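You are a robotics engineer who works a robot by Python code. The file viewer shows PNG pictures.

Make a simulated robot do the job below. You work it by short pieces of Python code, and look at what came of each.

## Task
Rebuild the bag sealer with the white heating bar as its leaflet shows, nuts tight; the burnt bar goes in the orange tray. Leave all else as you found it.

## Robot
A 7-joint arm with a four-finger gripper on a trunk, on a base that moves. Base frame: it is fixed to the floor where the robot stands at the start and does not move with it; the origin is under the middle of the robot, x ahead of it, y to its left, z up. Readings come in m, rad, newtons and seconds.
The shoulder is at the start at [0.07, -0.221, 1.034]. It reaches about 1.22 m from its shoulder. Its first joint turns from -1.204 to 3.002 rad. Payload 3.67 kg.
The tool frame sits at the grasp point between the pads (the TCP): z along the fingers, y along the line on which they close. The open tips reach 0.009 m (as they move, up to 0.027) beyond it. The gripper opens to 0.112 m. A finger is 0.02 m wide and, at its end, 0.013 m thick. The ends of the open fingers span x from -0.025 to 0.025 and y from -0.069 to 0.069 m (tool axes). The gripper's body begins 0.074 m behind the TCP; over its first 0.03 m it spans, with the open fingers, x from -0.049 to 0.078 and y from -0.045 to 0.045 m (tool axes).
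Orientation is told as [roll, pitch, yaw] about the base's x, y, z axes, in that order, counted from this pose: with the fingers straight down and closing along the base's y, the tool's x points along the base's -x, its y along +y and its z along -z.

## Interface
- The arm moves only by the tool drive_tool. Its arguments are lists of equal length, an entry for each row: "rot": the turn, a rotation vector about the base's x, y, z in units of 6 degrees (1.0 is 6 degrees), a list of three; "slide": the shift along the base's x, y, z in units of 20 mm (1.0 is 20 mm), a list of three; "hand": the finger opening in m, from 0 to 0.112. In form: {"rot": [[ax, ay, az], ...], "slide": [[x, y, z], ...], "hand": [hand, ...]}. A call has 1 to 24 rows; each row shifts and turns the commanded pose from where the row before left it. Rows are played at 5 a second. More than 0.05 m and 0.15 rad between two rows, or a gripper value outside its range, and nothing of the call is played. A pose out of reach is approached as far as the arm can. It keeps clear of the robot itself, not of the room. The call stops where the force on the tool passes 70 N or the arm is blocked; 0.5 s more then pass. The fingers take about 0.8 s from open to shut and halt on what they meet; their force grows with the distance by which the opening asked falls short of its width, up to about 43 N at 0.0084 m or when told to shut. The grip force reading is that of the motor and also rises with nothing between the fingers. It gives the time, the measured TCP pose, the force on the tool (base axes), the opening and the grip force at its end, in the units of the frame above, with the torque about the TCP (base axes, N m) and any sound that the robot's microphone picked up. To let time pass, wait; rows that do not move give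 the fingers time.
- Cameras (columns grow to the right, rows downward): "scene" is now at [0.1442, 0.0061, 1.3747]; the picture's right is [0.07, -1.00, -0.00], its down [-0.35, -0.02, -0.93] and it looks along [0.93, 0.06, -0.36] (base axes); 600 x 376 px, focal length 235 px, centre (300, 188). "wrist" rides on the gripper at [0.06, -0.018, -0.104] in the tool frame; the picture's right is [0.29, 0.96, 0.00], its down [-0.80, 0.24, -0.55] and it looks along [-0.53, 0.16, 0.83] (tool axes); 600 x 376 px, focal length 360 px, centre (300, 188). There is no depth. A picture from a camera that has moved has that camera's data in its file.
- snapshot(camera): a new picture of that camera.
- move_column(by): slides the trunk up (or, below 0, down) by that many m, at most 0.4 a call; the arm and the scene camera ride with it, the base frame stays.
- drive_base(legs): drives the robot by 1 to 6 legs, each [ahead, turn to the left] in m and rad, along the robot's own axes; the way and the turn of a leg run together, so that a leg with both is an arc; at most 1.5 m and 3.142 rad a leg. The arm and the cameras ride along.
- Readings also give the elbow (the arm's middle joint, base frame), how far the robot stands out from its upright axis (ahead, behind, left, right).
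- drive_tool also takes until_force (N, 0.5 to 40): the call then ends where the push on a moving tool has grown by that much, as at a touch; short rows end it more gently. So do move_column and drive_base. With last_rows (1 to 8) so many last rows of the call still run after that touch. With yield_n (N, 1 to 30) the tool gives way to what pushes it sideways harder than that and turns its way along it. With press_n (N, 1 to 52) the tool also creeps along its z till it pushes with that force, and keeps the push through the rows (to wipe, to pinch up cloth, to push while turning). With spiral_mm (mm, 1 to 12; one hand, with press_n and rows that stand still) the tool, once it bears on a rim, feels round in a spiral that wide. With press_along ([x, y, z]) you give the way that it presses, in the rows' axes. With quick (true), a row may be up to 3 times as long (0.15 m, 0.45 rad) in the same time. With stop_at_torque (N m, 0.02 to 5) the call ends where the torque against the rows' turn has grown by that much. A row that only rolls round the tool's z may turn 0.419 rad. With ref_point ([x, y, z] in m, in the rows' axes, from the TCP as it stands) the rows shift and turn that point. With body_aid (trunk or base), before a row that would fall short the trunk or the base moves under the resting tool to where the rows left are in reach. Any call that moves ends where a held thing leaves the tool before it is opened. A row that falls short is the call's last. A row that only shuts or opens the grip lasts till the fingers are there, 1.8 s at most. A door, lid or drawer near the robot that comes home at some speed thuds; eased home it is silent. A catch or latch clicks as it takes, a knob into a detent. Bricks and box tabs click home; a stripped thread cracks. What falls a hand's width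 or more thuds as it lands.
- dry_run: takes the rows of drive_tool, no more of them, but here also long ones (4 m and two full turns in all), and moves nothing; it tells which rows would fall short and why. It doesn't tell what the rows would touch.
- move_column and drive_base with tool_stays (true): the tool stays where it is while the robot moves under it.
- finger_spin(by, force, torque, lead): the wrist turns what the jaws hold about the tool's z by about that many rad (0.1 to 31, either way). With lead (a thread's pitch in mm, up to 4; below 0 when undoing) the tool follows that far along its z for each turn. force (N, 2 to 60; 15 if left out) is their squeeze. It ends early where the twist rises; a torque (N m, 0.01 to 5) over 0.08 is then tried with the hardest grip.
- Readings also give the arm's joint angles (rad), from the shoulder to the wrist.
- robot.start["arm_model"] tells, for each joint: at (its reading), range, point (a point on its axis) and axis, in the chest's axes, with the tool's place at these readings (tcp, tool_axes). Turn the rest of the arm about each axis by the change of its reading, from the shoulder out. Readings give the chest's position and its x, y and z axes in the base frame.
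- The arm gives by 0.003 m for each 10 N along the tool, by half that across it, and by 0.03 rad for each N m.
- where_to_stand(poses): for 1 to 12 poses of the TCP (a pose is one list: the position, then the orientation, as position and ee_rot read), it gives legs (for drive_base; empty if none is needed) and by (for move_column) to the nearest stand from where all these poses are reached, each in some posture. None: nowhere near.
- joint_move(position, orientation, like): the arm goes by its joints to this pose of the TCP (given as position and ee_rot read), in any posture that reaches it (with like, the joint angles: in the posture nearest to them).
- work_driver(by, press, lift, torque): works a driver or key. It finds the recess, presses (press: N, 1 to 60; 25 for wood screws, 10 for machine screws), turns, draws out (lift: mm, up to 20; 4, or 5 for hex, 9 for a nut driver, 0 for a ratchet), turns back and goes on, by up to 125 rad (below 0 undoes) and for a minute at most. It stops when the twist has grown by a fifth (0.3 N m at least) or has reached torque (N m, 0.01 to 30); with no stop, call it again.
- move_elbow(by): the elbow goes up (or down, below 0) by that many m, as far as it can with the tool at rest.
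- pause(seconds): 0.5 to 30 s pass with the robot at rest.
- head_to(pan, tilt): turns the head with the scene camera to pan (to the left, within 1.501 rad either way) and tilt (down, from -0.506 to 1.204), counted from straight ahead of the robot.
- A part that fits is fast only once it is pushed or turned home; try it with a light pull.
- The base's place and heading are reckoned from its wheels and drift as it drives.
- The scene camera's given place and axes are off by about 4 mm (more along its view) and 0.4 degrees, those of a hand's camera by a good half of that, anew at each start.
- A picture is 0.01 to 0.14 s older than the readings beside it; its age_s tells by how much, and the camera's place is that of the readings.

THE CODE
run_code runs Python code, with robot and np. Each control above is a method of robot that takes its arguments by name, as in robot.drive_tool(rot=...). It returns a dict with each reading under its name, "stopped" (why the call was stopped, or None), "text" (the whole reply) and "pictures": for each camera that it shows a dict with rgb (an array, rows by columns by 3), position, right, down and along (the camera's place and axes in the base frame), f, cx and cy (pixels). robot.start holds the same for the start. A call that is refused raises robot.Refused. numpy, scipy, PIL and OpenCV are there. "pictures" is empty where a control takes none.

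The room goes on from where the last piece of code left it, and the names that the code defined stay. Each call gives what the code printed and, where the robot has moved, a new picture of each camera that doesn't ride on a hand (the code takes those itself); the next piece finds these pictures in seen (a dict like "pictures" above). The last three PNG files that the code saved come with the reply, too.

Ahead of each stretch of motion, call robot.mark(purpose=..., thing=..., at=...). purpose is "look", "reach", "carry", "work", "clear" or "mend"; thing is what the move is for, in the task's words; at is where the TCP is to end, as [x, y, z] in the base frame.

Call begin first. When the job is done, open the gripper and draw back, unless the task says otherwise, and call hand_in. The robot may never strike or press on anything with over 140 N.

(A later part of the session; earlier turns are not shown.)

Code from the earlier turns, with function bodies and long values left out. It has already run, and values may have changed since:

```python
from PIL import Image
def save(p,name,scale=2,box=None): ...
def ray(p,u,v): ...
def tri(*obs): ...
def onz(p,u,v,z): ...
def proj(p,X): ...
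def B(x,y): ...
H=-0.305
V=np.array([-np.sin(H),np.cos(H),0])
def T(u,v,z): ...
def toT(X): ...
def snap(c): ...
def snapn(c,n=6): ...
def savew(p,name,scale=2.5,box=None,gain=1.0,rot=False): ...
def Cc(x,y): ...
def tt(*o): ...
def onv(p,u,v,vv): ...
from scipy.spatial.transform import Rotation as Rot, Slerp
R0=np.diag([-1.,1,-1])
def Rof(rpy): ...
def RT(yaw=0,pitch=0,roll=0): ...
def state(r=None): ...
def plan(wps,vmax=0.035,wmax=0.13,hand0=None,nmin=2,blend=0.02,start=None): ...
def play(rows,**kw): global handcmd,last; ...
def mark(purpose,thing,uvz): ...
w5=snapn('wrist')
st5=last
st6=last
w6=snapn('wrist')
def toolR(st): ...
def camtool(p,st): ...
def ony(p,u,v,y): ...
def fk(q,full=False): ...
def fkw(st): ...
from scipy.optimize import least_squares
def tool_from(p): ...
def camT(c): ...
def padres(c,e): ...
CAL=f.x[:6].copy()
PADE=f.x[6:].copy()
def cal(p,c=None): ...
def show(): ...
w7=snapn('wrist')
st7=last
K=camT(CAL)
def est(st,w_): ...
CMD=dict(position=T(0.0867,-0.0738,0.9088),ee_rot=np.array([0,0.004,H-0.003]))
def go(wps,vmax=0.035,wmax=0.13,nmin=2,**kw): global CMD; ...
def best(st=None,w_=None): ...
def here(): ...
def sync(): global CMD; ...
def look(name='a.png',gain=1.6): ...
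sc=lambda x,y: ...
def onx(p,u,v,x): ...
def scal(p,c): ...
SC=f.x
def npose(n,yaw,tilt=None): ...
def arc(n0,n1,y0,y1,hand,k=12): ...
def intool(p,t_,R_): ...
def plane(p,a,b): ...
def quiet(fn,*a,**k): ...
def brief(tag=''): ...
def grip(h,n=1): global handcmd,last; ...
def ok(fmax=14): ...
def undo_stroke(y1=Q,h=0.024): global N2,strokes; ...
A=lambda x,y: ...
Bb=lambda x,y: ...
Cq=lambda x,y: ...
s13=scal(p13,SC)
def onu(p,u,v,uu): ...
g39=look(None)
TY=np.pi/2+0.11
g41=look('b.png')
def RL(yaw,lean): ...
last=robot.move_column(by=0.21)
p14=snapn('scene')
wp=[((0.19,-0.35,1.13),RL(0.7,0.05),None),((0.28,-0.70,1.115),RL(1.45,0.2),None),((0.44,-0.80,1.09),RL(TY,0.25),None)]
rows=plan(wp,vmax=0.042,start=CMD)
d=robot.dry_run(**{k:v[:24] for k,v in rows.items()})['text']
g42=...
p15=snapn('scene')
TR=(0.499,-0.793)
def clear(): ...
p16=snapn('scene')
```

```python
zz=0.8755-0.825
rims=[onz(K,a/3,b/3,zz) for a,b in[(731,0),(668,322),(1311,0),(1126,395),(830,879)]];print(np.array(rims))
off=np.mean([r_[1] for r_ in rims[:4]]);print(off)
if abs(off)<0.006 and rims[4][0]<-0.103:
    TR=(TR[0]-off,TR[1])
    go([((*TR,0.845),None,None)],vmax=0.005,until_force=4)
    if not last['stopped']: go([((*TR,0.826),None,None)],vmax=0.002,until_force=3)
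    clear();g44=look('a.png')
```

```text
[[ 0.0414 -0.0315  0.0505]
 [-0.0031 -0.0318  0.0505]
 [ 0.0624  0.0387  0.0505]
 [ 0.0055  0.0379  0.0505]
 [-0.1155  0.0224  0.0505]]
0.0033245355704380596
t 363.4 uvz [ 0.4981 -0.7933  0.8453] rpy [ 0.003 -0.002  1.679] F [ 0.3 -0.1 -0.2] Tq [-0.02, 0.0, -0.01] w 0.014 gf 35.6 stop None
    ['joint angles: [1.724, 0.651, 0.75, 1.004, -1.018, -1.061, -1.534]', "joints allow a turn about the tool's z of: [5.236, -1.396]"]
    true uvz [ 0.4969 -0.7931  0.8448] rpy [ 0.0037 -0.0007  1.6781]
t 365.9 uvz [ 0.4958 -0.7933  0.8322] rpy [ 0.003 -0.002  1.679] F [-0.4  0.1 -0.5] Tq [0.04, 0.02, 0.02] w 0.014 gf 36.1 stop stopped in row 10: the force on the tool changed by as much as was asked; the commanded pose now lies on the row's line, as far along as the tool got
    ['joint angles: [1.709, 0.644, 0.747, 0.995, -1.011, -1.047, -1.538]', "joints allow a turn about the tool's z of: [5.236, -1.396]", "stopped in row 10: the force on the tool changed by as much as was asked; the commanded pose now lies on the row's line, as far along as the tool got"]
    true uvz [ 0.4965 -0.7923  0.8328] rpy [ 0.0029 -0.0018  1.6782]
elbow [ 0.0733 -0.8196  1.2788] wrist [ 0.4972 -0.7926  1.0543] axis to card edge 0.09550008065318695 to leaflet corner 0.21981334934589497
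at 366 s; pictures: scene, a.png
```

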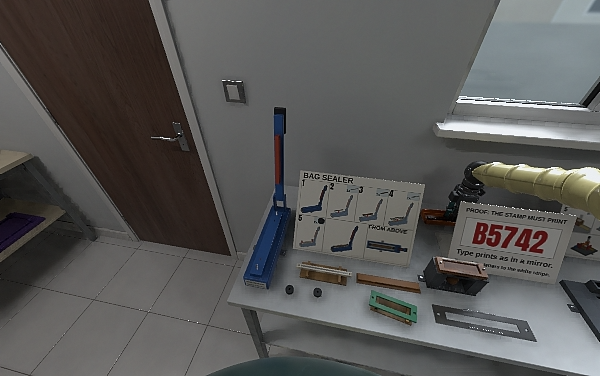

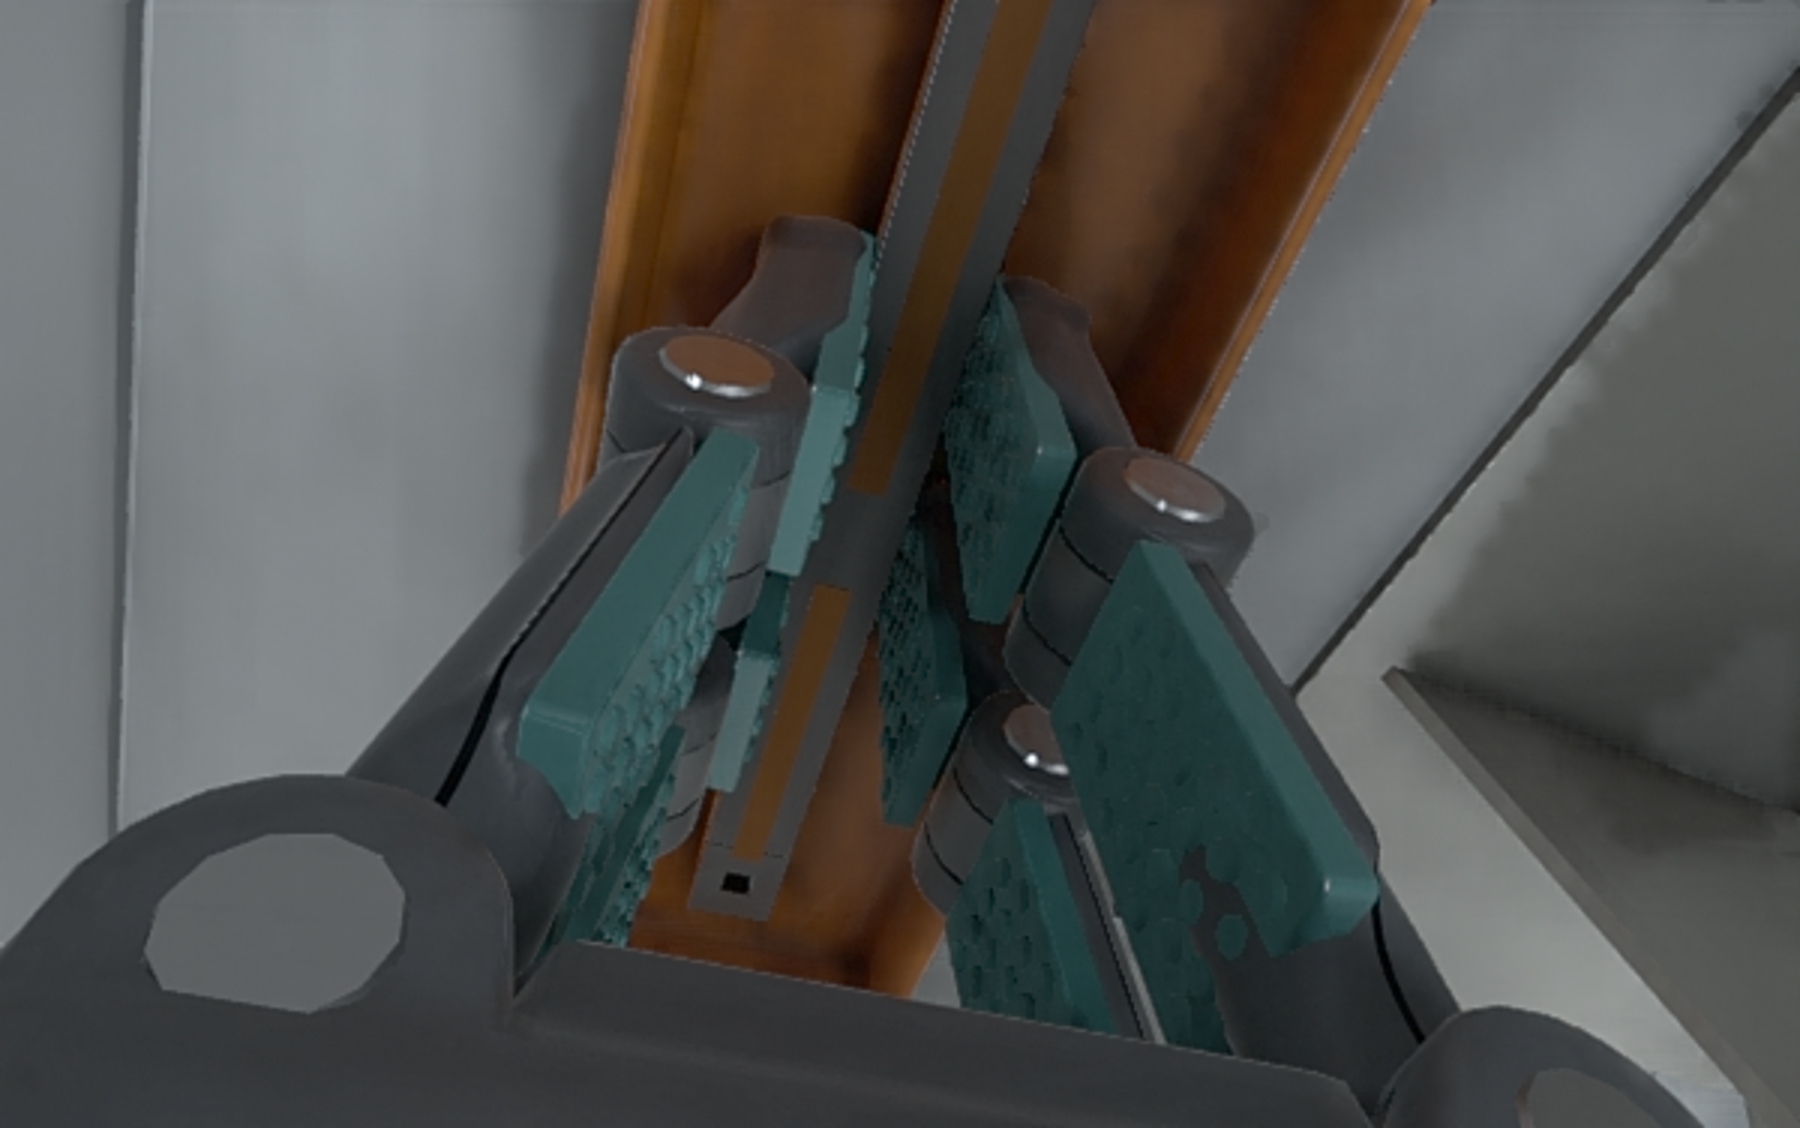

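```python
mark('clear','burnt bar',(0.44,-0.79,1.09))
grip(0.023)
go([((0.4965,-0.7923,0.875),RL(TY,0),0.023),((0.492,-0.793,0.915),RL(TY,0.05),0.04)],vmax=0.025)
g45=look('a.png')
go([((0.472,-0.795,1.0),RL(TY,0.15),None),((0.44,-0.79,1.085),RL(TY,0.22),None)])
WB=(0.148,-0.2866); WY=np.pi/2-0.0035
mark('reach','white heating bar',(*WB,0.846))
go([((0.27,-0.72,1.10),RL(1.62,0.12),None),((0.17,-0.45,1.0),RL(WY,0.02),None),((0.15,-0.31,0.92),RT(WY),None),((*WB,0.875),RT(WY),0.035)],vmax=0.042)
g46=look('b.png');print(toT(last['elbow']),last['chest position'])
print(proj(g46,T(0.1483,-0.2002,0.8265))*3)
```

```text
t 368.3 uvz [ 0.4924 -0.7934  0.9143] rpy [-0.051  0.005  1.679] F [-0.8  0.4  0.1] Tq [0.0, -0.02, -0.02] w 0.0403 gf 0.0 stop None
    ['joint angles: [1.855, 0.702, 0.721, 1.126, -1.052, -1.052, -1.48]', "joints allow a turn about the tool's z of: [5.411, -1.571]"]
    true uvz [ 0.4924 -0.7937  0.9148] rpy [-0.0516  0.0051  1.6783]
t 370.3 uvz [ 0.4394 -0.7915  1.0843] rpy [-0.224  0.028  1.675] F [ 0.6 -0.8 -1. ] Tq [0.01, -0.01, 0.0] w 0.0403 gf 0.1 stop None
    ['joint angles: [2.211, 0.862, 0.654, 1.463, -1.194, -1.042, -1.314]', "joints allow a turn about the tool's z of: [5.585, -1.745]"]
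    true uvz [ 0.4393 -0.7918  1.0839] rpy [-0.2212  0.0283  1.6745]
t 375.1 uvz [ 0.1467 -0.2867  0.8757] rpy [-0.005  0.005  1.565] F [ 0.6  0.1 -0.1] Tq [0.01, 0.0, 0.0] w 0.0353 gf 0.0 stop None
    ['joint angles: [2.016, 0.225, 0.745, 2.068, -1.454, -0.764, 0.033]', "joints allow a turn about the tool's z of: [3.84, -2.967]"]
    true uvz [ 0.1469 -0.2876  0.8762] rpy [-0.0039  0.0055  1.565 ]
[ 0.1179 -0.6173  1.4436] [0.2162, -0.2648, 1.2472]
[750.2909 769.297 ]
at 375 s; pictures: scene, a.png, b.png
```

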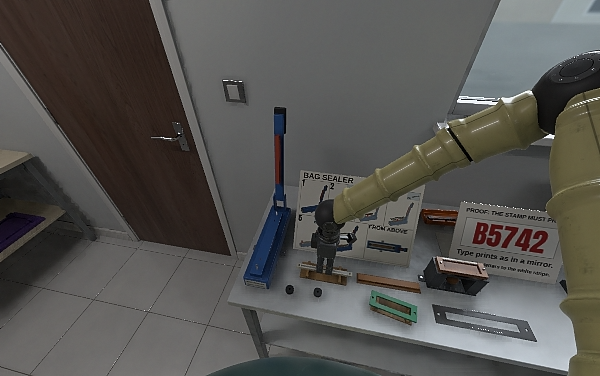

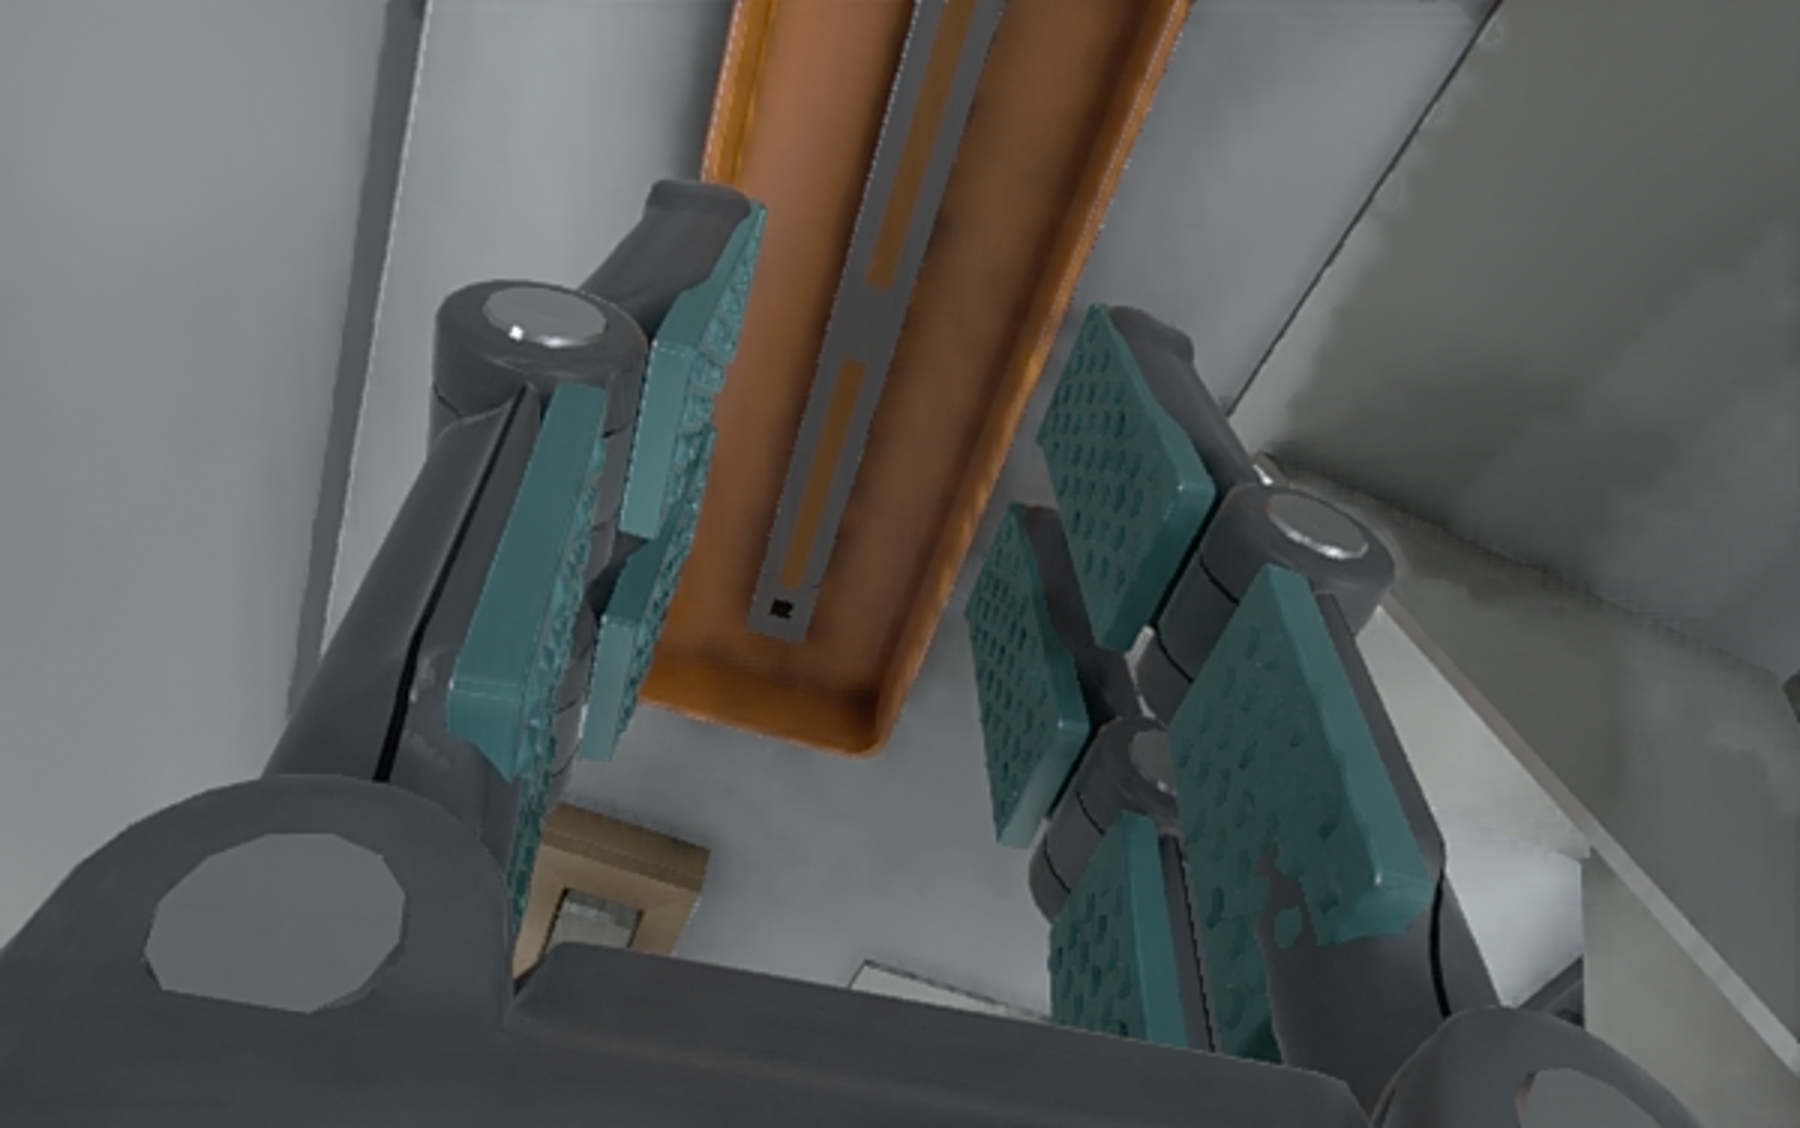

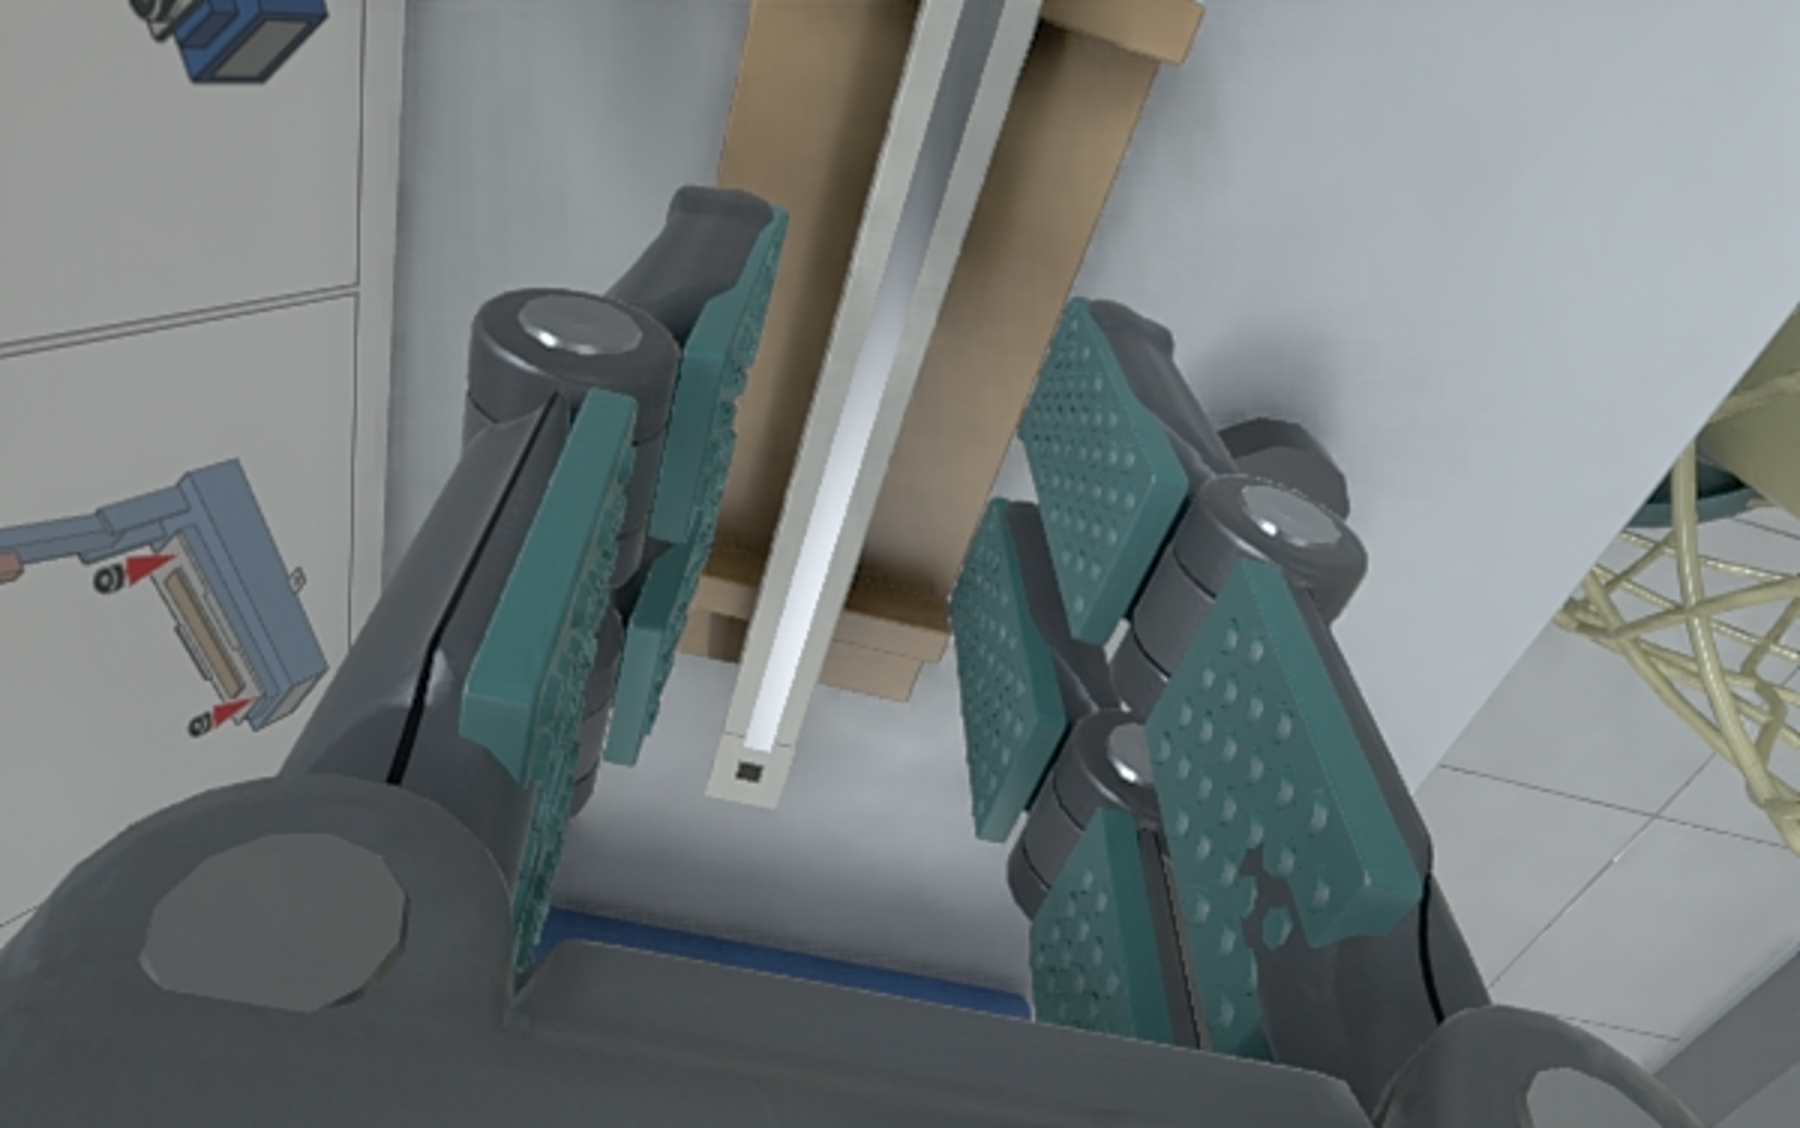

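```python
go([((WB[0]+0.0005,WB[1]+0.0008,0.8455),RT(WY,-0.003,0.001),0.027)],vmax=0.012)
g47=look('a.png')
from scipy import ndimage as ndi
def edge_pts(q,a,b,n=20,half=3,ch=None):
    """subpixel edge points near the segment a-b (native px, pixel centre at +0.5)"""
    a=np.array(a,float);b=np.array(b,float);d=(b-a)/np.linalg.norm(b-a);nn=np.array([-d[1],d[0]]);out=[]
    s=np.arange(-half-1,half+1.01,0.25)
    for t in np.linspace(0,1,n):
        c=a+(b-a)*t;prof=0
        for k in(-1.5,-0.5,0.5,1.5):
            P=c+k*d+s[:,None]*nn
            prof=prof+np.stack([ndi.map_coordinates(q['rgb'][...,j].astype(float),[P[:,1]-.5,P[:,0]-.5],order=1,mode='nearest') for j in range(3)],1)
        g=np.linalg.norm(prof[8:]-prof[:-8],axis=1);ss=s[4:-4];i=g.argmax();m=(abs(ss-ss[i])<=1.0)
        wv=np.clip(g[m]-0.5*g[i],0,None);out.append(c+nn*(ss[m]@wv/wv.sum()))
    return np.array(out)
def pair(q1,q2,box,name,scale=12,gain=1.6):
    ims=[]
    for q in(q1,q2):
        im=Image.fromarray(np.clip(255*(q['rgb']/255.)**(1/gain),0,255).astype(np.uint8)).crop(box);ims.append(im.resize((im.width*scale,im.height*scale),Image.BICUBIC))
    o=Image.new('RGB',(ims[0].width*2,ims[0].height));o.paste(ims[0],(0,0));o.paste(ims[1],(ims[0].width,0));o.save(name)
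pair(g39,g47,(220,265,280,320),'b.png',14);pair(g39,g47,(295,0,375,50),'c.png',11)
```

```text
t 376.7 uvz [ 0.1484 -0.2868  0.8453] rpy [ 0.    -0.002  1.568] F [ 0.3 -0.6  0.5] Tq [-0.01, 0.0, -0.02] w 0.0261 gf 0.0 stop None
    ['joint angles: [1.97, 0.208, 0.721, 2.042, -1.497, -0.733, 0.052]', "joints allow a turn about the tool's z of: [3.84, -2.967]"]
    true uvz [ 0.1488 -0.2874  0.8452] rpy [-0.     -0.0019  1.5665]
at 377 s; pictures: scene, a.png, b.png, c.png
```

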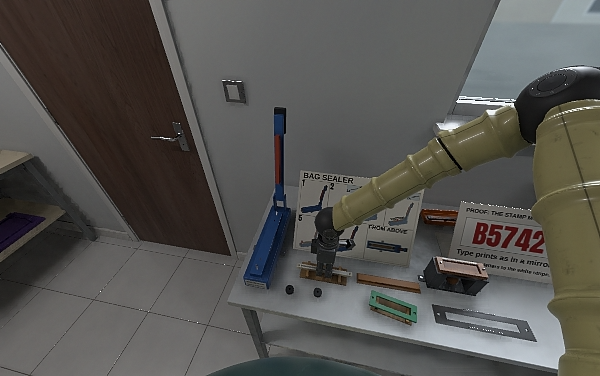

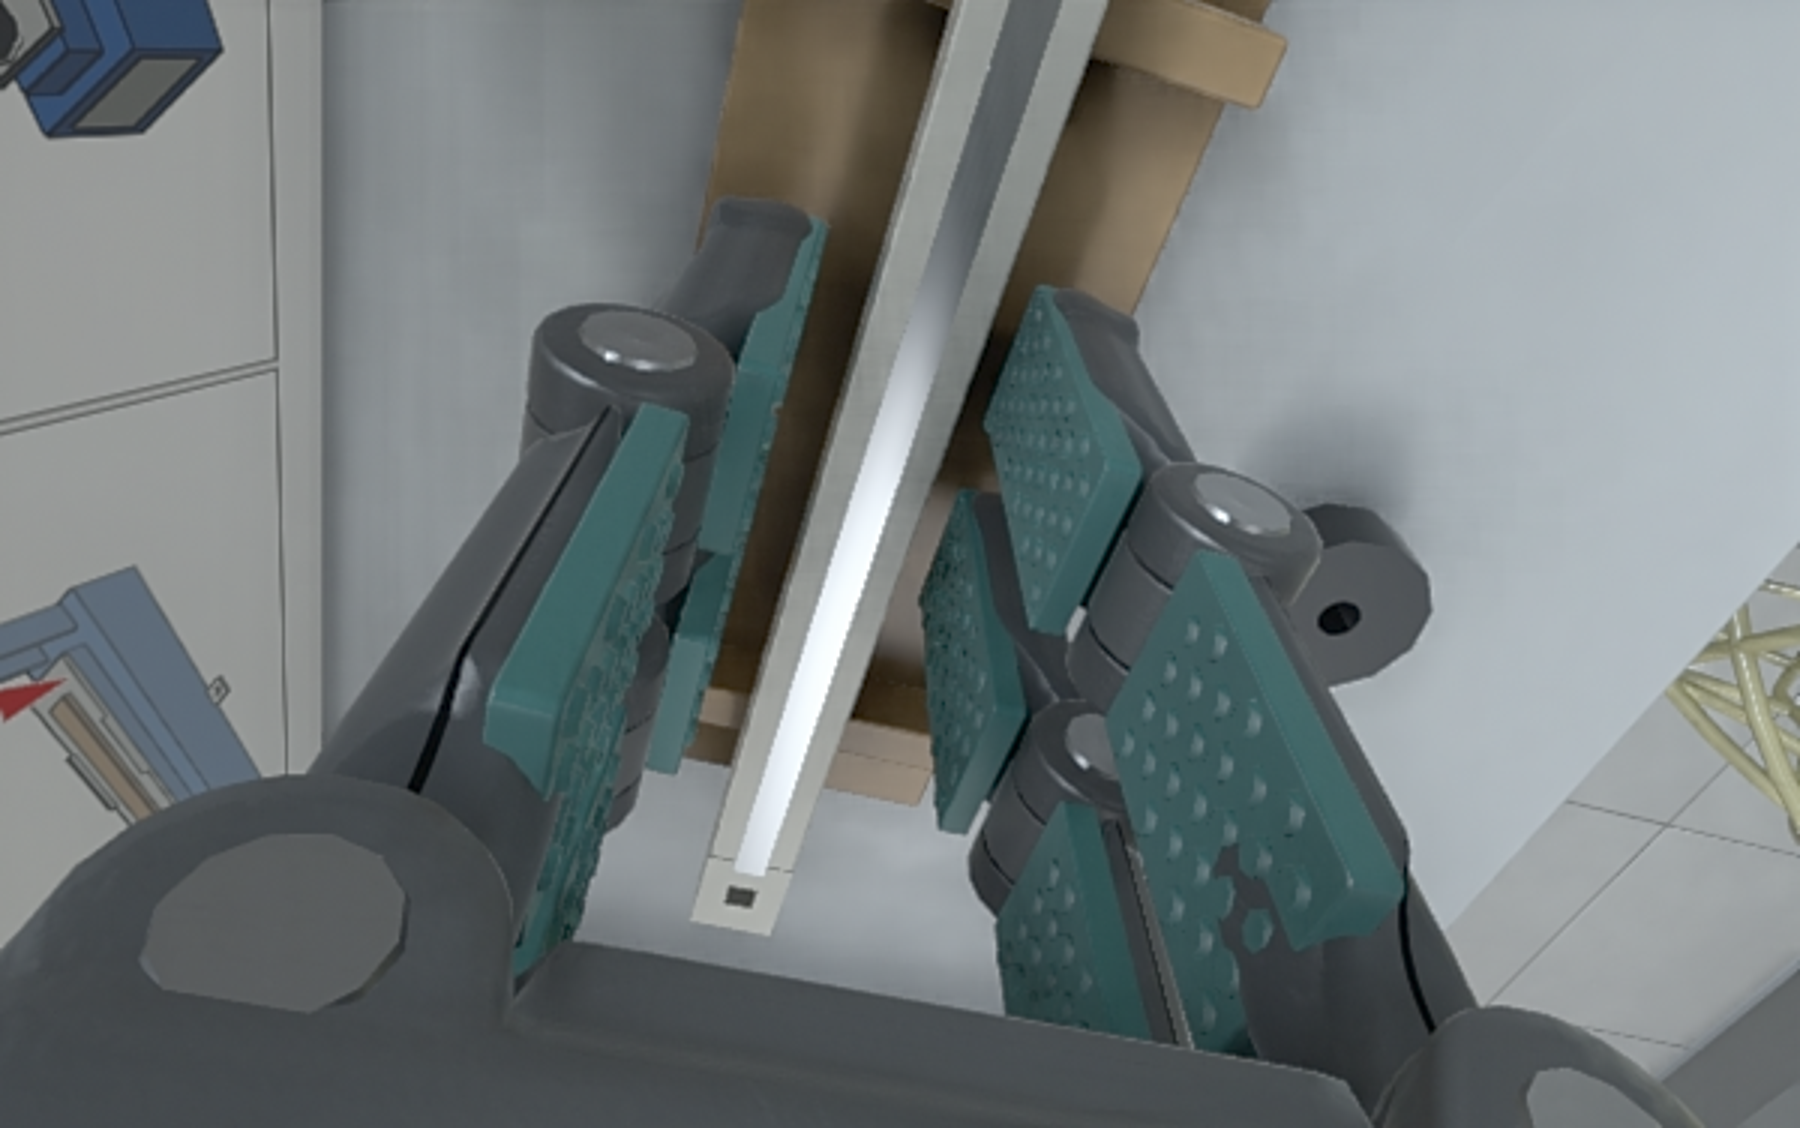

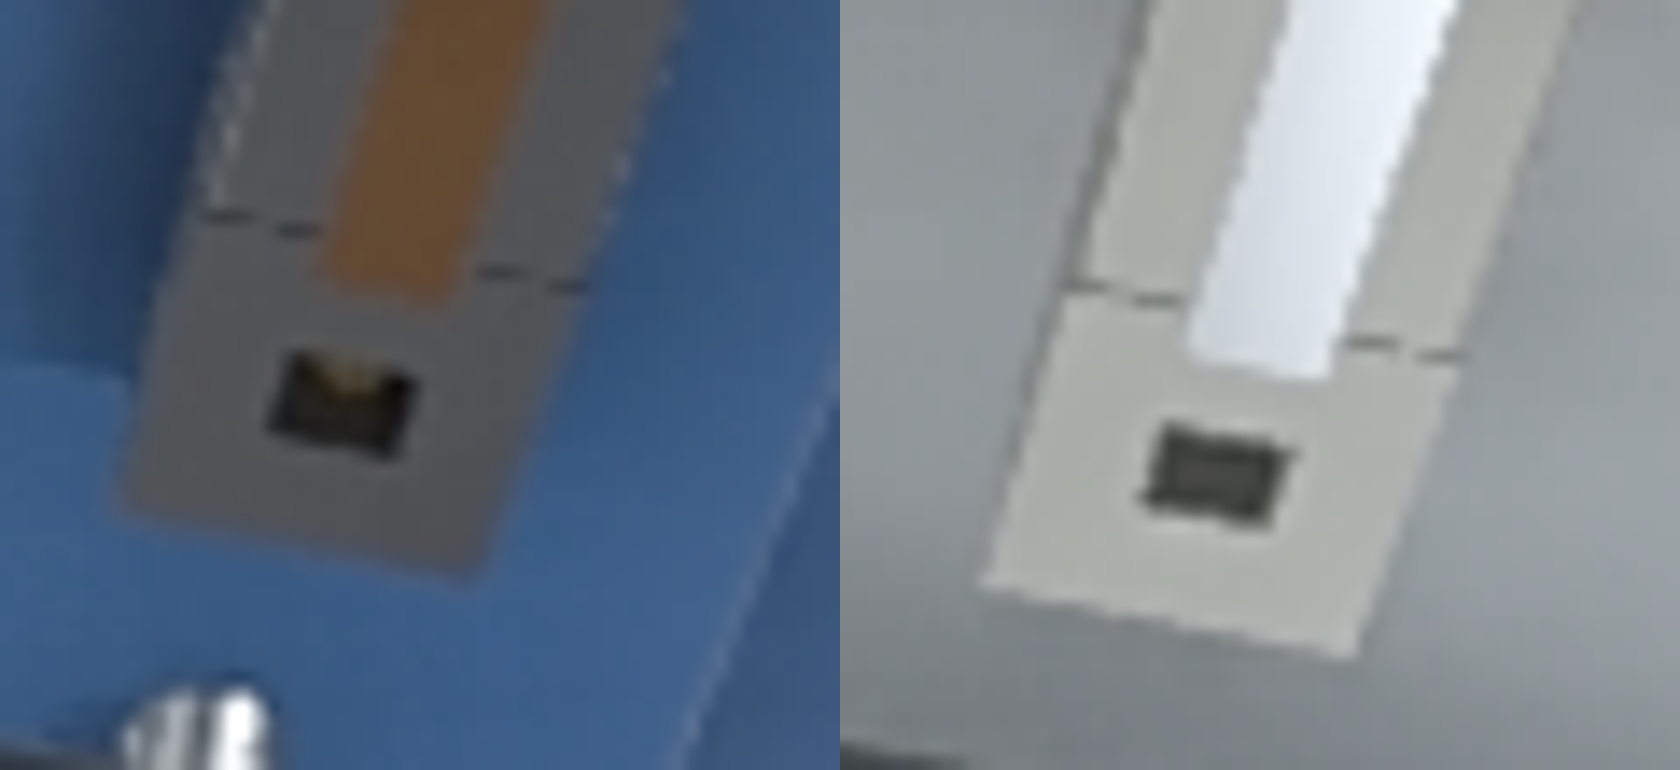

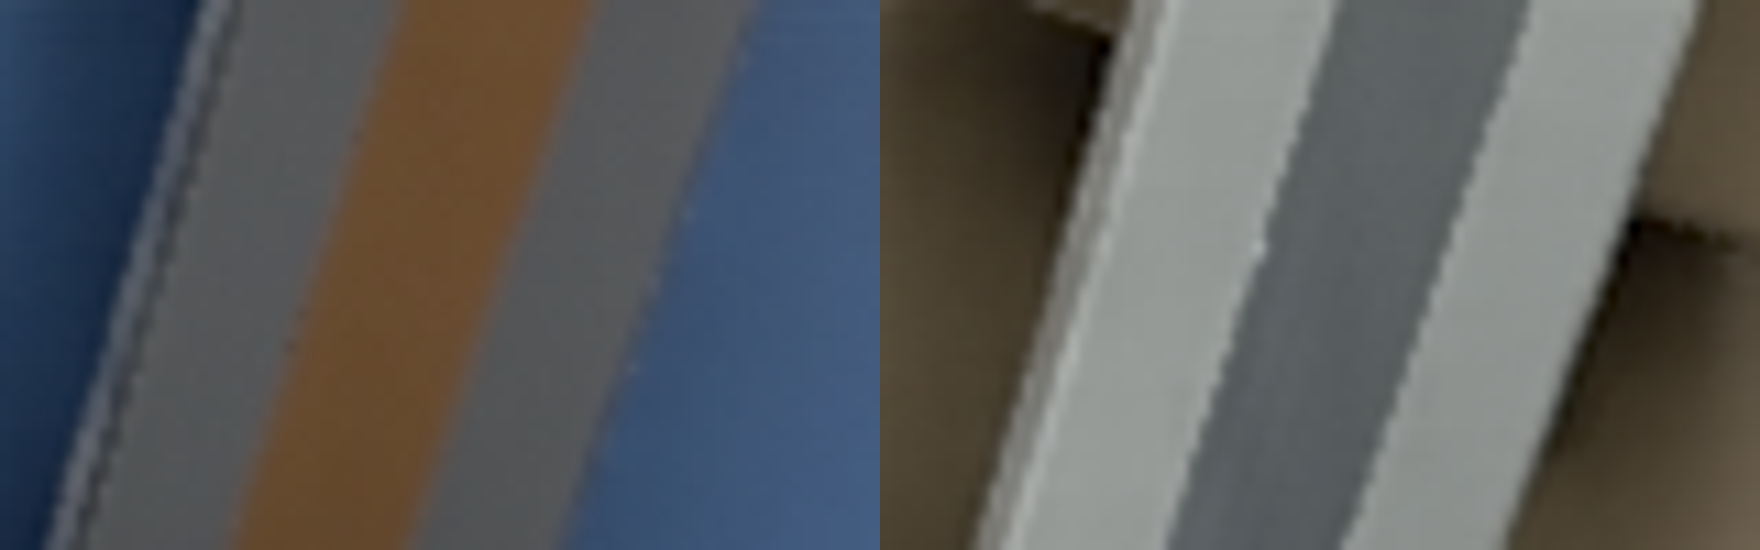

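```python
def mk(w_,st):
    t,R=best(st,w_);q=dict(w_);q['t']=t;q['R']=R;q['st']=st;return q
IM={k:globals()[k] for k in ['g%d'%i for i in range(1,48)]}
IM['w5']=mk(w5,st5);IM['w6']=mk(w6,st6);IM['w7']=mk(w7,st7)
OB={
'wA':dict(w6=(211,344),w7=(142,406),g1=(148,408),g2=(1733,48),g3=(1722,50),g20=(424,215),g36=(756,801),g37=(332,87),g46=(749,771),g47=(740.5,897)),
'wB':dict(g17=(157,777),g36=(896,167)),
'nut1':dict(g17=(1425,633),g18=(1455,694),g36=(1027,853),g6=(875,475)),
'nut2':dict(g18=(834,591),g47=(1338,619)),
'bR':dict(g37=(692,899),g38=(745,789),g39=(733.5,882)),
'screw':dict(w5=(618,472),g20=(695,453),g21=(638,140),g28=(681,361),g29=(626,148),g31=(594,176),g32=(612,160),g38=(617,145),g40=(591,169),g41=(603,157)),
'studF':dict(g20=(1054,180),g28=(1313,386),g37=(1091,97),w7=(877,449),g1=(877,456),w5=(889,243)),
'leaf':dict(g1=(347,697),g8=(398,109),g11=(141,97),g12=(136,95),g21=(410,208),g23=(333,254),g24=(378,221),g29=(395,217),g31=(337,251),g32=(371,232),g38=(381,216),g40=(332,246),g41=(355,232)),
'tile1':dict(w5=(1661,265),w6=(1693,287),w7=(1712,297),g1=(1717,288),g20=(1703,258),g21=(1787,172),g24=(1794,172),g29=(1787,171),g32=(1793,177),g37=(1665,321),g38=(1797,163),g9=(1702,168),g10=(1621,368),g15=(1633,367),g16=(1639,368)),
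'tile2':dict(w5=(1310,148),w6=(1333,158),g20=(1353,134),g21=(1405,32),g24=(1406,33),g29=(1403,32),g32=(1409,36),g38=(1414,23)),
'tile3':dict(g21=(1526,524),g23=(1538,540),g24=(1531,528),g29=(1527,524),g31=(1537,541),g32=(1532,533),g38=(1533,521),g40=(1546,531),g41=(1539,527)),
'nutR':dict(g8=(36,708),g9=(878,263),g10=(848,514.5),g11=(838,575),g12=(838,571)),
'rackFL':dict(w5=(372,115),w6=(234,160),w7=(167,205),g20=(442,58),g2=(1585,196),g3=(1576,199),g36=(868,743),g46=(908,702),g47=(920,806)),
'rackFR':dict(g17=(254,573),g18=(206,625),g36=(1024,204)),
'frFL':dict(w5=(1033,199),w6=(1078,301),g20=(1222,135),g3=(682,459)),
'frRR':dict(g21=(589,874),g9=(743,235)),
'tabL':dict(g21=(1188,253),g29=(1190,262),g31=(1219,296),g32=(1200,275),g38=(1189,262),g40=(1222,292),g41=(1205,275),g20=(1086,520),g37=(1061,516),g23=(1221,299)),
'tabR':dict(g21=(603,64),g29=(589,72),g31=(554,90),g32=(574,80),g38=(578,69),g40=(549,84),g41=(563,77),g20=(671,406),g23=(550,90),g24=(580,71),g28=(690,305),w5=(595,428)),
}
def camof(t,R,c):
    k=camT(c);return dict(position=t+R@k['position'],right=R@k['right'],down=R@k['down'],along=R@k['along'],f=359.9,cx=300.,cy=188.)
def BA(verbose=True):
    global PT,POSE,CAL2
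    ims=sorted({i for o in OB.values() for i in o});pn=list(OB)
    X0=np.array([tri(*[(camof(IM[i]['t'],IM[i]['R'],CAL),a/3,b/3) for i,(a,b) in OB[n].items()])[0] for n in pn])
    ii=np.array([ims.index(i) for n in pn for i in OB[n]]);jj=np.array([j for j,n in enumerate(pn) for i in OB[n]]);uv=np.array([v for n in pn for v in OB[n].values()])/3
    t0=np.array([IM[i]['t'] for i in ims]);Rr=np.array([IM[i]['R'] for i in ims]);m=len(ims)
    def un(x):
        d=x[12:12+6*m].reshape(m,6);return x[:6],x[6:12],d,t0+d[:,:3],Rot.from_rotvec(d[:,3:]).as_matrix()@Rr,X0+x[12+6*m:].reshape(-1,3)
    def fn(x):
        c,e,d,t,R,X=un(x);Xt=np.einsum('nij,ni->nj',R[ii],X[jj]-t[ii])
        return np.r_[((proj(camT(c),Xt)-uv)/0.45).ravel(),(d/[.0006,.0006,.0006,.0013,.0013,.0013]).ravel(),padres(c,e),c[:3]/0.0025,c[3:]/0.004]
    f=least_squares(fn,np.r_[CAL,PADE,np.zeros(6*m+3*len(pn))],x_scale=1e-3,loss='soft_l1',f_scale=2.0)
    c,e,d,t,R,X=un(f.x);CAL2=c;PT=dict(zip(pn,X));POSE={i:(t[k],R[k]) for k,i in enumerate(ims)}
    sd=np.sqrt(np.diag(np.linalg.inv(f.jac.T@f.jac)))[12+6*m:].reshape(-1,3)
    res=f.fun[:2*len(ii)].reshape(-1,2)*0.45
    if verbose:
        print('cal',c*1e3,'rms px',res.std(),'pose sd',d.std(0)*1e3)
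        for j,n in enumerate(pn): print(n,toT(X[j]),sd[j]*1e3)
        print([(pn[jj[k]],ims[ii[k]],np.round(res[k],1).tolist()) for k in range(len(ii)) if abs(res[k]).max()>1.1])
BA()
def C(i): return camof(*POSE[i],CAL2)
def pp(t,R): return toT(t),Rot.from_matrix(R@R0.T).as_euler('xyz')-[0,0,H]
for i in('g23','g24','g31','g32','g39','g40','g41','g47'): print(i,*pp(*POSE[i]))
for z_ in(.878,.879,.880): print(z_,toT(onz(C('g37'),986/3,274/3,z_)),toT(onz(C('g37'),692/3,899/3,z_)),toT(onz(C('g38'),745/3,789/3,z_)),toT(onz(C('g40'),736/3,883/3,z_)))
print('bar end',onu(C('g17'),97/3,741/3,0.1408),onu(C('g17'),131/3,698/3,0.1408))
```

```text
cal [ 3.544   1.1701  1.7535 -7.47   -4.0464  0.1003] rms px 4.759641494941162 pose sd [ 0.4681  1.406   0.4407  2.4695 23.452  60.7831]
wA [ 0.1481 -0.1996  0.8266] [0.2308 0.2798 0.6497]
wB [ 0.1476 -0.3733  0.8271] [0.4142 0.4512 0.8079]
nut1 [ 0.0645 -0.1839  0.8161] [0.3834 0.5311 0.8096]
nut2 [ 0.0726 -0.2751  0.8157] [0.3777 0.3734 0.7204]
bR [ 0.2917 -0.0751  0.8793] [4.4623 0.8942 3.9795]
screw [ 0.2053 -0.1283  0.802 ] [0.4656 0.3522 1.3467]
studF [ 0.0851 -0.0747  0.8905] [0.3443 0.2664 0.9912]
leaf [ 0.2291 -0.1692  0.8101] [0.3212 0.3736 0.9529]
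tile1 [ -115842.6999 -1080564.7011  1283730.5529] [7.8247e+13 1.7915e+14 2.3092e+14]
tile2 [ 0.1576  0.4533 -0.183 ] [ 6.2283 12.4937 29.6874]
tile3 [0.5315 0.7197 0.0643] [ 77.9962  82.5877 119.4748]
nutR [ 0.3239 -0.0753  0.8931] [0.6188 0.4501 0.9207]
rackFL [ 0.118  -0.2054  0.8029] [0.246  0.2856 0.6758]
rackFR [ 0.1184 -0.3661  0.8046] [0.39   0.4376 0.7952]
frFL [ 0.0716 -0.0476  0.8781] [0.2835 0.3309 0.8163]
frRR [ 0.345  -0.0992  0.8718] [3.1537 0.8785 2.8805]
tabL [ 0.1939 -0.0109  0.8027] [0.7765 0.5298 1.8344]
tabR [ 0.1937 -0.1376  0.7997] [0.3957 0.3523 1.2665]
[('studF', 'g20', [1.6, 0.5]), ('tile1', 'w5', [16.1, -0.2]), ('tile1', 'w6', [5.8, -6.4]), ('tile1', 'w7', [0.3, -4.6]), ('tile1', 'g1', [0.4, -8.5]), ('tile1', 'g20', [4.4, 0.6]), ('tile1', 'g21', [-18.2, 26.3]), ('tile1', 'g24', [-21.6, 25.7]), ('tile1', 'g29', [-19.5, 25.5]), ('tile1', 'g32', [-20.9, 24.6]), ('tile1', 'g37', [-1.3, 2.3]), ('tile1', 'g38', [-18.6, 25.7]), ('tile1', 'g9', [3.5, -0.4]), ('tile1', 'g10', [0.9, -1.4]), ('tile1', 'g15', [0.8, -1.2]), ('tile1', 'g16', [0.8, -1.2]), ('frFL', 'g20', [-1.2, -0.3]), ('frRR', 'g21', [5.8, 0.6]), ('frRR', 'g9', [-1.1, -0.8])]
g23 [ 0.2054 -0.0746  0.8984] [-0.0003  0.0008 -0.0025]
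g24 [ 0.205  -0.0748  0.9178] [-0.0008 -0.0041 -0.0054]
g31 [ 0.2054 -0.0748  0.9   ] [ 0.0002  0.0026 -0.0024]
g32 [ 0.2039 -0.0746  0.9144] [-0.0021 -0.0038 -0.0047]
g39 [ 0.2055 -0.0743  0.8992] [-0.0016 -0.0053 -0.0009]
g40 [ 0.2057 -0.074   0.8988] [-0.0018 -0.0078 -0.0053]
g41 [ 0.205  -0.0737  0.9095] [-0.0022 -0.0068 -0.0054]
g47 [ 0.149  -0.2873  0.8452] [-0.0004 -0.002   1.5665]
0.878 [ 0.118  -0.0748  0.878 ] [ 0.2936 -0.0751  0.878 ] [ 0.2929 -0.0749  0.878 ] [ 0.2934 -0.0746  0.878 ]
0.879 [ 0.1177 -0.0751  0.879 ] [ 0.2923 -0.0753  0.879 ] [ 0.2919 -0.075   0.879 ] [ 0.2922 -0.0747  0.879 ]
0.88 [ 0.1174 -0.0753  0.88  ] [ 0.291  -0.0755  0.88  ] [ 0.2908 -0.0751  0.88  ] [ 0.2909 -0.0748  0.88  ]
bar end [ 0.1408 -0.3816  0.827 ] [ 0.1408 -0.3816  0.8174]
at 377 s; pictures: none, as the robot has not moved
```

```python
for k in('g9','g10','g15','g16'): OB['tile3'][k]=OB['tile1'].pop(k)
BA()
for i in('g23','g24','g31','g32','g39','g40','g41','g47'): print(i,*pp(*POSE[i]))
for z_ in(.879,.880): print(z_,toT(onz(C('g37'),986/3,274/3,z_)),toT(onz(C('g37'),692/3,899/3,z_)),toT(onz(C('g38'),745/3,789/3,z_)),toT(onz(C('g40'),736/3,883/3,z_)))
print('bar end',onu(C('g17'),97/3,741/3,0.1408),onu(C('g17'),131/3,698/3,0.1408))
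t,R=POSE['g47'];print(R.T@(PT['wA']-t),R.T@(PT['wB']-t))
```

```text
cal [ 3.1419  1.5704  1.4206 -4.6626 -0.9071  0.1859] rms px 0.28326322953995703 pose sd [0.3262 0.3343 0.3116 0.73   0.5495 0.3905]
wA [ 0.148  -0.2001  0.8265] [0.2176 0.2677 0.6439]
wB [ 0.1475 -0.3734  0.827 ] [0.4077 0.4443 0.8054]
nut1 [ 0.0644 -0.184   0.8157] [0.3818 0.5246 0.8105]
nut2 [ 0.0726 -0.2752  0.8155] [0.3717 0.3707 0.7201]
bR [ 0.2916 -0.0751  0.8788] [3.9959 0.7842 3.622 ]
screw [ 0.2046 -0.1287  0.803 ] [0.4138 0.323  1.2667]
studF [ 0.0852 -0.0745  0.8904] [0.3193 0.2449 0.8864]
leaf [ 0.2292 -0.1698  0.8098] [0.2953 0.3239 0.8763]
tile1 [0.1434 0.7691 0.0023] [ 3.7297  8.4736 10.7818]
tile2 [ 0.143   0.3731 -0.0106] [ 2.6005  5.0271 11.6702]
tile3 [ 0.5465  0.773  -0.0028] [10.0982 11.3501 16.7086]
nutR [ 0.3251 -0.0753  0.893 ] [0.5389 0.3253 0.8274]
rackFL [ 0.118  -0.2059  0.8027] [0.2347 0.2753 0.6681]
rackFR [ 0.1184 -0.3663  0.8045] [0.3839 0.4311 0.7939]
frFL [ 0.0715 -0.0476  0.8789] [0.2781 0.3083 0.8059]
frRR [ 0.3403 -0.1026  0.8745] [1.322  0.6221 1.6613]
tabL [ 0.193  -0.0115  0.803 ] [0.6727 0.4815 1.6689]
tabR [ 0.1932 -0.138   0.8008] [0.3501 0.3233 1.1959]
[('studF', 'g20', [1.5, 0.7]), ('rackFL', 'g2', [0.2, 1.1])]
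g23 [ 0.2052 -0.0749  0.8985] [-0.0001  0.0032  0.0008]
g24 [ 0.2054 -0.0753  0.9179] [0.0003 0.0027 0.0001]
g31 [ 0.2051 -0.0751  0.9001] [0.0002 0.0047 0.0014]
g32 [ 0.2044 -0.0752  0.9146] [0.     0.0042 0.0006]
g39 [ 0.2054 -0.0744  0.899 ] [-0.0016 -0.0052 -0.001 ]
g40 [ 0.2055 -0.0743  0.8989] [-0.0019 -0.0058 -0.0013]
g41 [ 0.2048 -0.074   0.9097] [-0.0019 -0.0049 -0.0012]
g47 [ 0.1489 -0.2874  0.845 ] [-0.0003 -0.0019  1.5665]
0.879 [ 0.1179 -0.075   0.879 ] [ 0.2912 -0.0752  0.879 ] [ 0.2913 -0.0751  0.879 ] [ 0.2916 -0.0746  0.879 ]
0.88 [ 0.1176 -0.0752  0.88  ] [ 0.29   -0.0754  0.88  ] [ 0.2903 -0.0752  0.88  ] [ 0.2904 -0.0748  0.88  ]
bar end [ 0.1408 -0.3818  0.8269] [ 0.1408 -0.3817  0.8173]
[-0.0873  0.0013  0.0186] [0.0861 0.001  0.0179]
at 377 s; pictures: none, as the robot has not moved
```

```python
CAL=CAL2.copy();K=camT(CAL)
c0=toT(CMD['position'])
go([(tuple(c0+[-0.001,0.0007,0.0014]),None,0.017)],nmin=2)
grip(0.006,2);state()
g48=look(None)
mark('carry','white heating bar',(0.205,-0.075,0.899))
c0=toT(CMD['position'])
go([((c0[0],c0[1],0.875),None,None),((0.142,-0.26,0.935),RT(1.35),None),((0.135,-0.15,0.955),RT(0.45),None),((0.14,-0.11,0.95),RT(0.15),None)])
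g49=look('a.png')
go([((0.195,-0.08,0.935),RT(-0.001),None),((0.205,-0.075,0.922),RT(-0.003),None),((0.205,-0.075,0.9115),RT(-0.003),None)],vmax=0.02)
g50=look('b.png'); pair(g41,g50,(220,265,280,325),'c.png',14);print(toT(last['elbow']))
```

```text
t 377.9 uvz [ 0.148  -0.2867  0.8468] rpy [ 0.    -0.004  1.566] F [-0.6 -0.5  0.2] Tq [-0.01, 0.02, 0.01] w 0.0173 gf 0.0 stop None
    ['joint angles: [1.972, 0.206, 0.723, 2.044, -1.496, -0.733, 0.054]', "joints allow a turn about the tool's z of: [3.84, -2.967]"]
    true uvz [ 0.1482 -0.2861  0.847 ] rpy [ 0.0002 -0.0029  1.5655]
t 378.7 uvz [ 0.1482 -0.2869  0.8466] rpy [ 0.001 -0.004  1.568] F [-0.7  0.9 -0.3] Tq [0.01, -0.02, -0.02] w 0.0138 gf 35.1 stop None
    ['mean force: [-0.19, 0.53, 0.46]', 'joint angles: [1.972, 0.206, 0.723, 2.044, -1.494, -0.733, 0.052]', "joints allow a turn about the tool's z of: [3.84, -2.967]"]
t 381.9 uvz [ 0.1409 -0.1102  0.9501] rpy [0.002 0.    0.152] F [-0.3  0.1 -0.5] Tq [-0.04, 0.01, 0.0] w 0.0138 gf 35.9 stop None
    ['joint angles: [2.166, -0.11, 0.838, 1.88, -1.025, -0.735, 1.347]', "joints allow a turn about the tool's z of: [1.396, -4.538]"]
    true uvz [ 0.1402 -0.1107  0.9501] rpy [ 0.0014 -0.0004  0.1517]
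t 383.8 uvz [ 0.2051 -0.0754  0.9114] rpy [ 0.001  0.002 -0.006] F [ 0.2 -0.4 -1.1] Tq [-0.02, -0.01, 0.01] w 0.0138 gf 35.7 stop None
    ['joint angles: [2.054, -0.169, 0.805, 1.663, -0.974, -0.78, 1.377]', "joints allow a turn about the tool's z of: [1.222, -4.538]"]
    true uvz [ 0.2051 -0.0752  0.9119] rpy [ 0.0017  0.0024 -0.006 ]
[ 0.1058 -0.4134  1.4624]
at 384 s; pictures: scene, a.png, b.png, c.png
```

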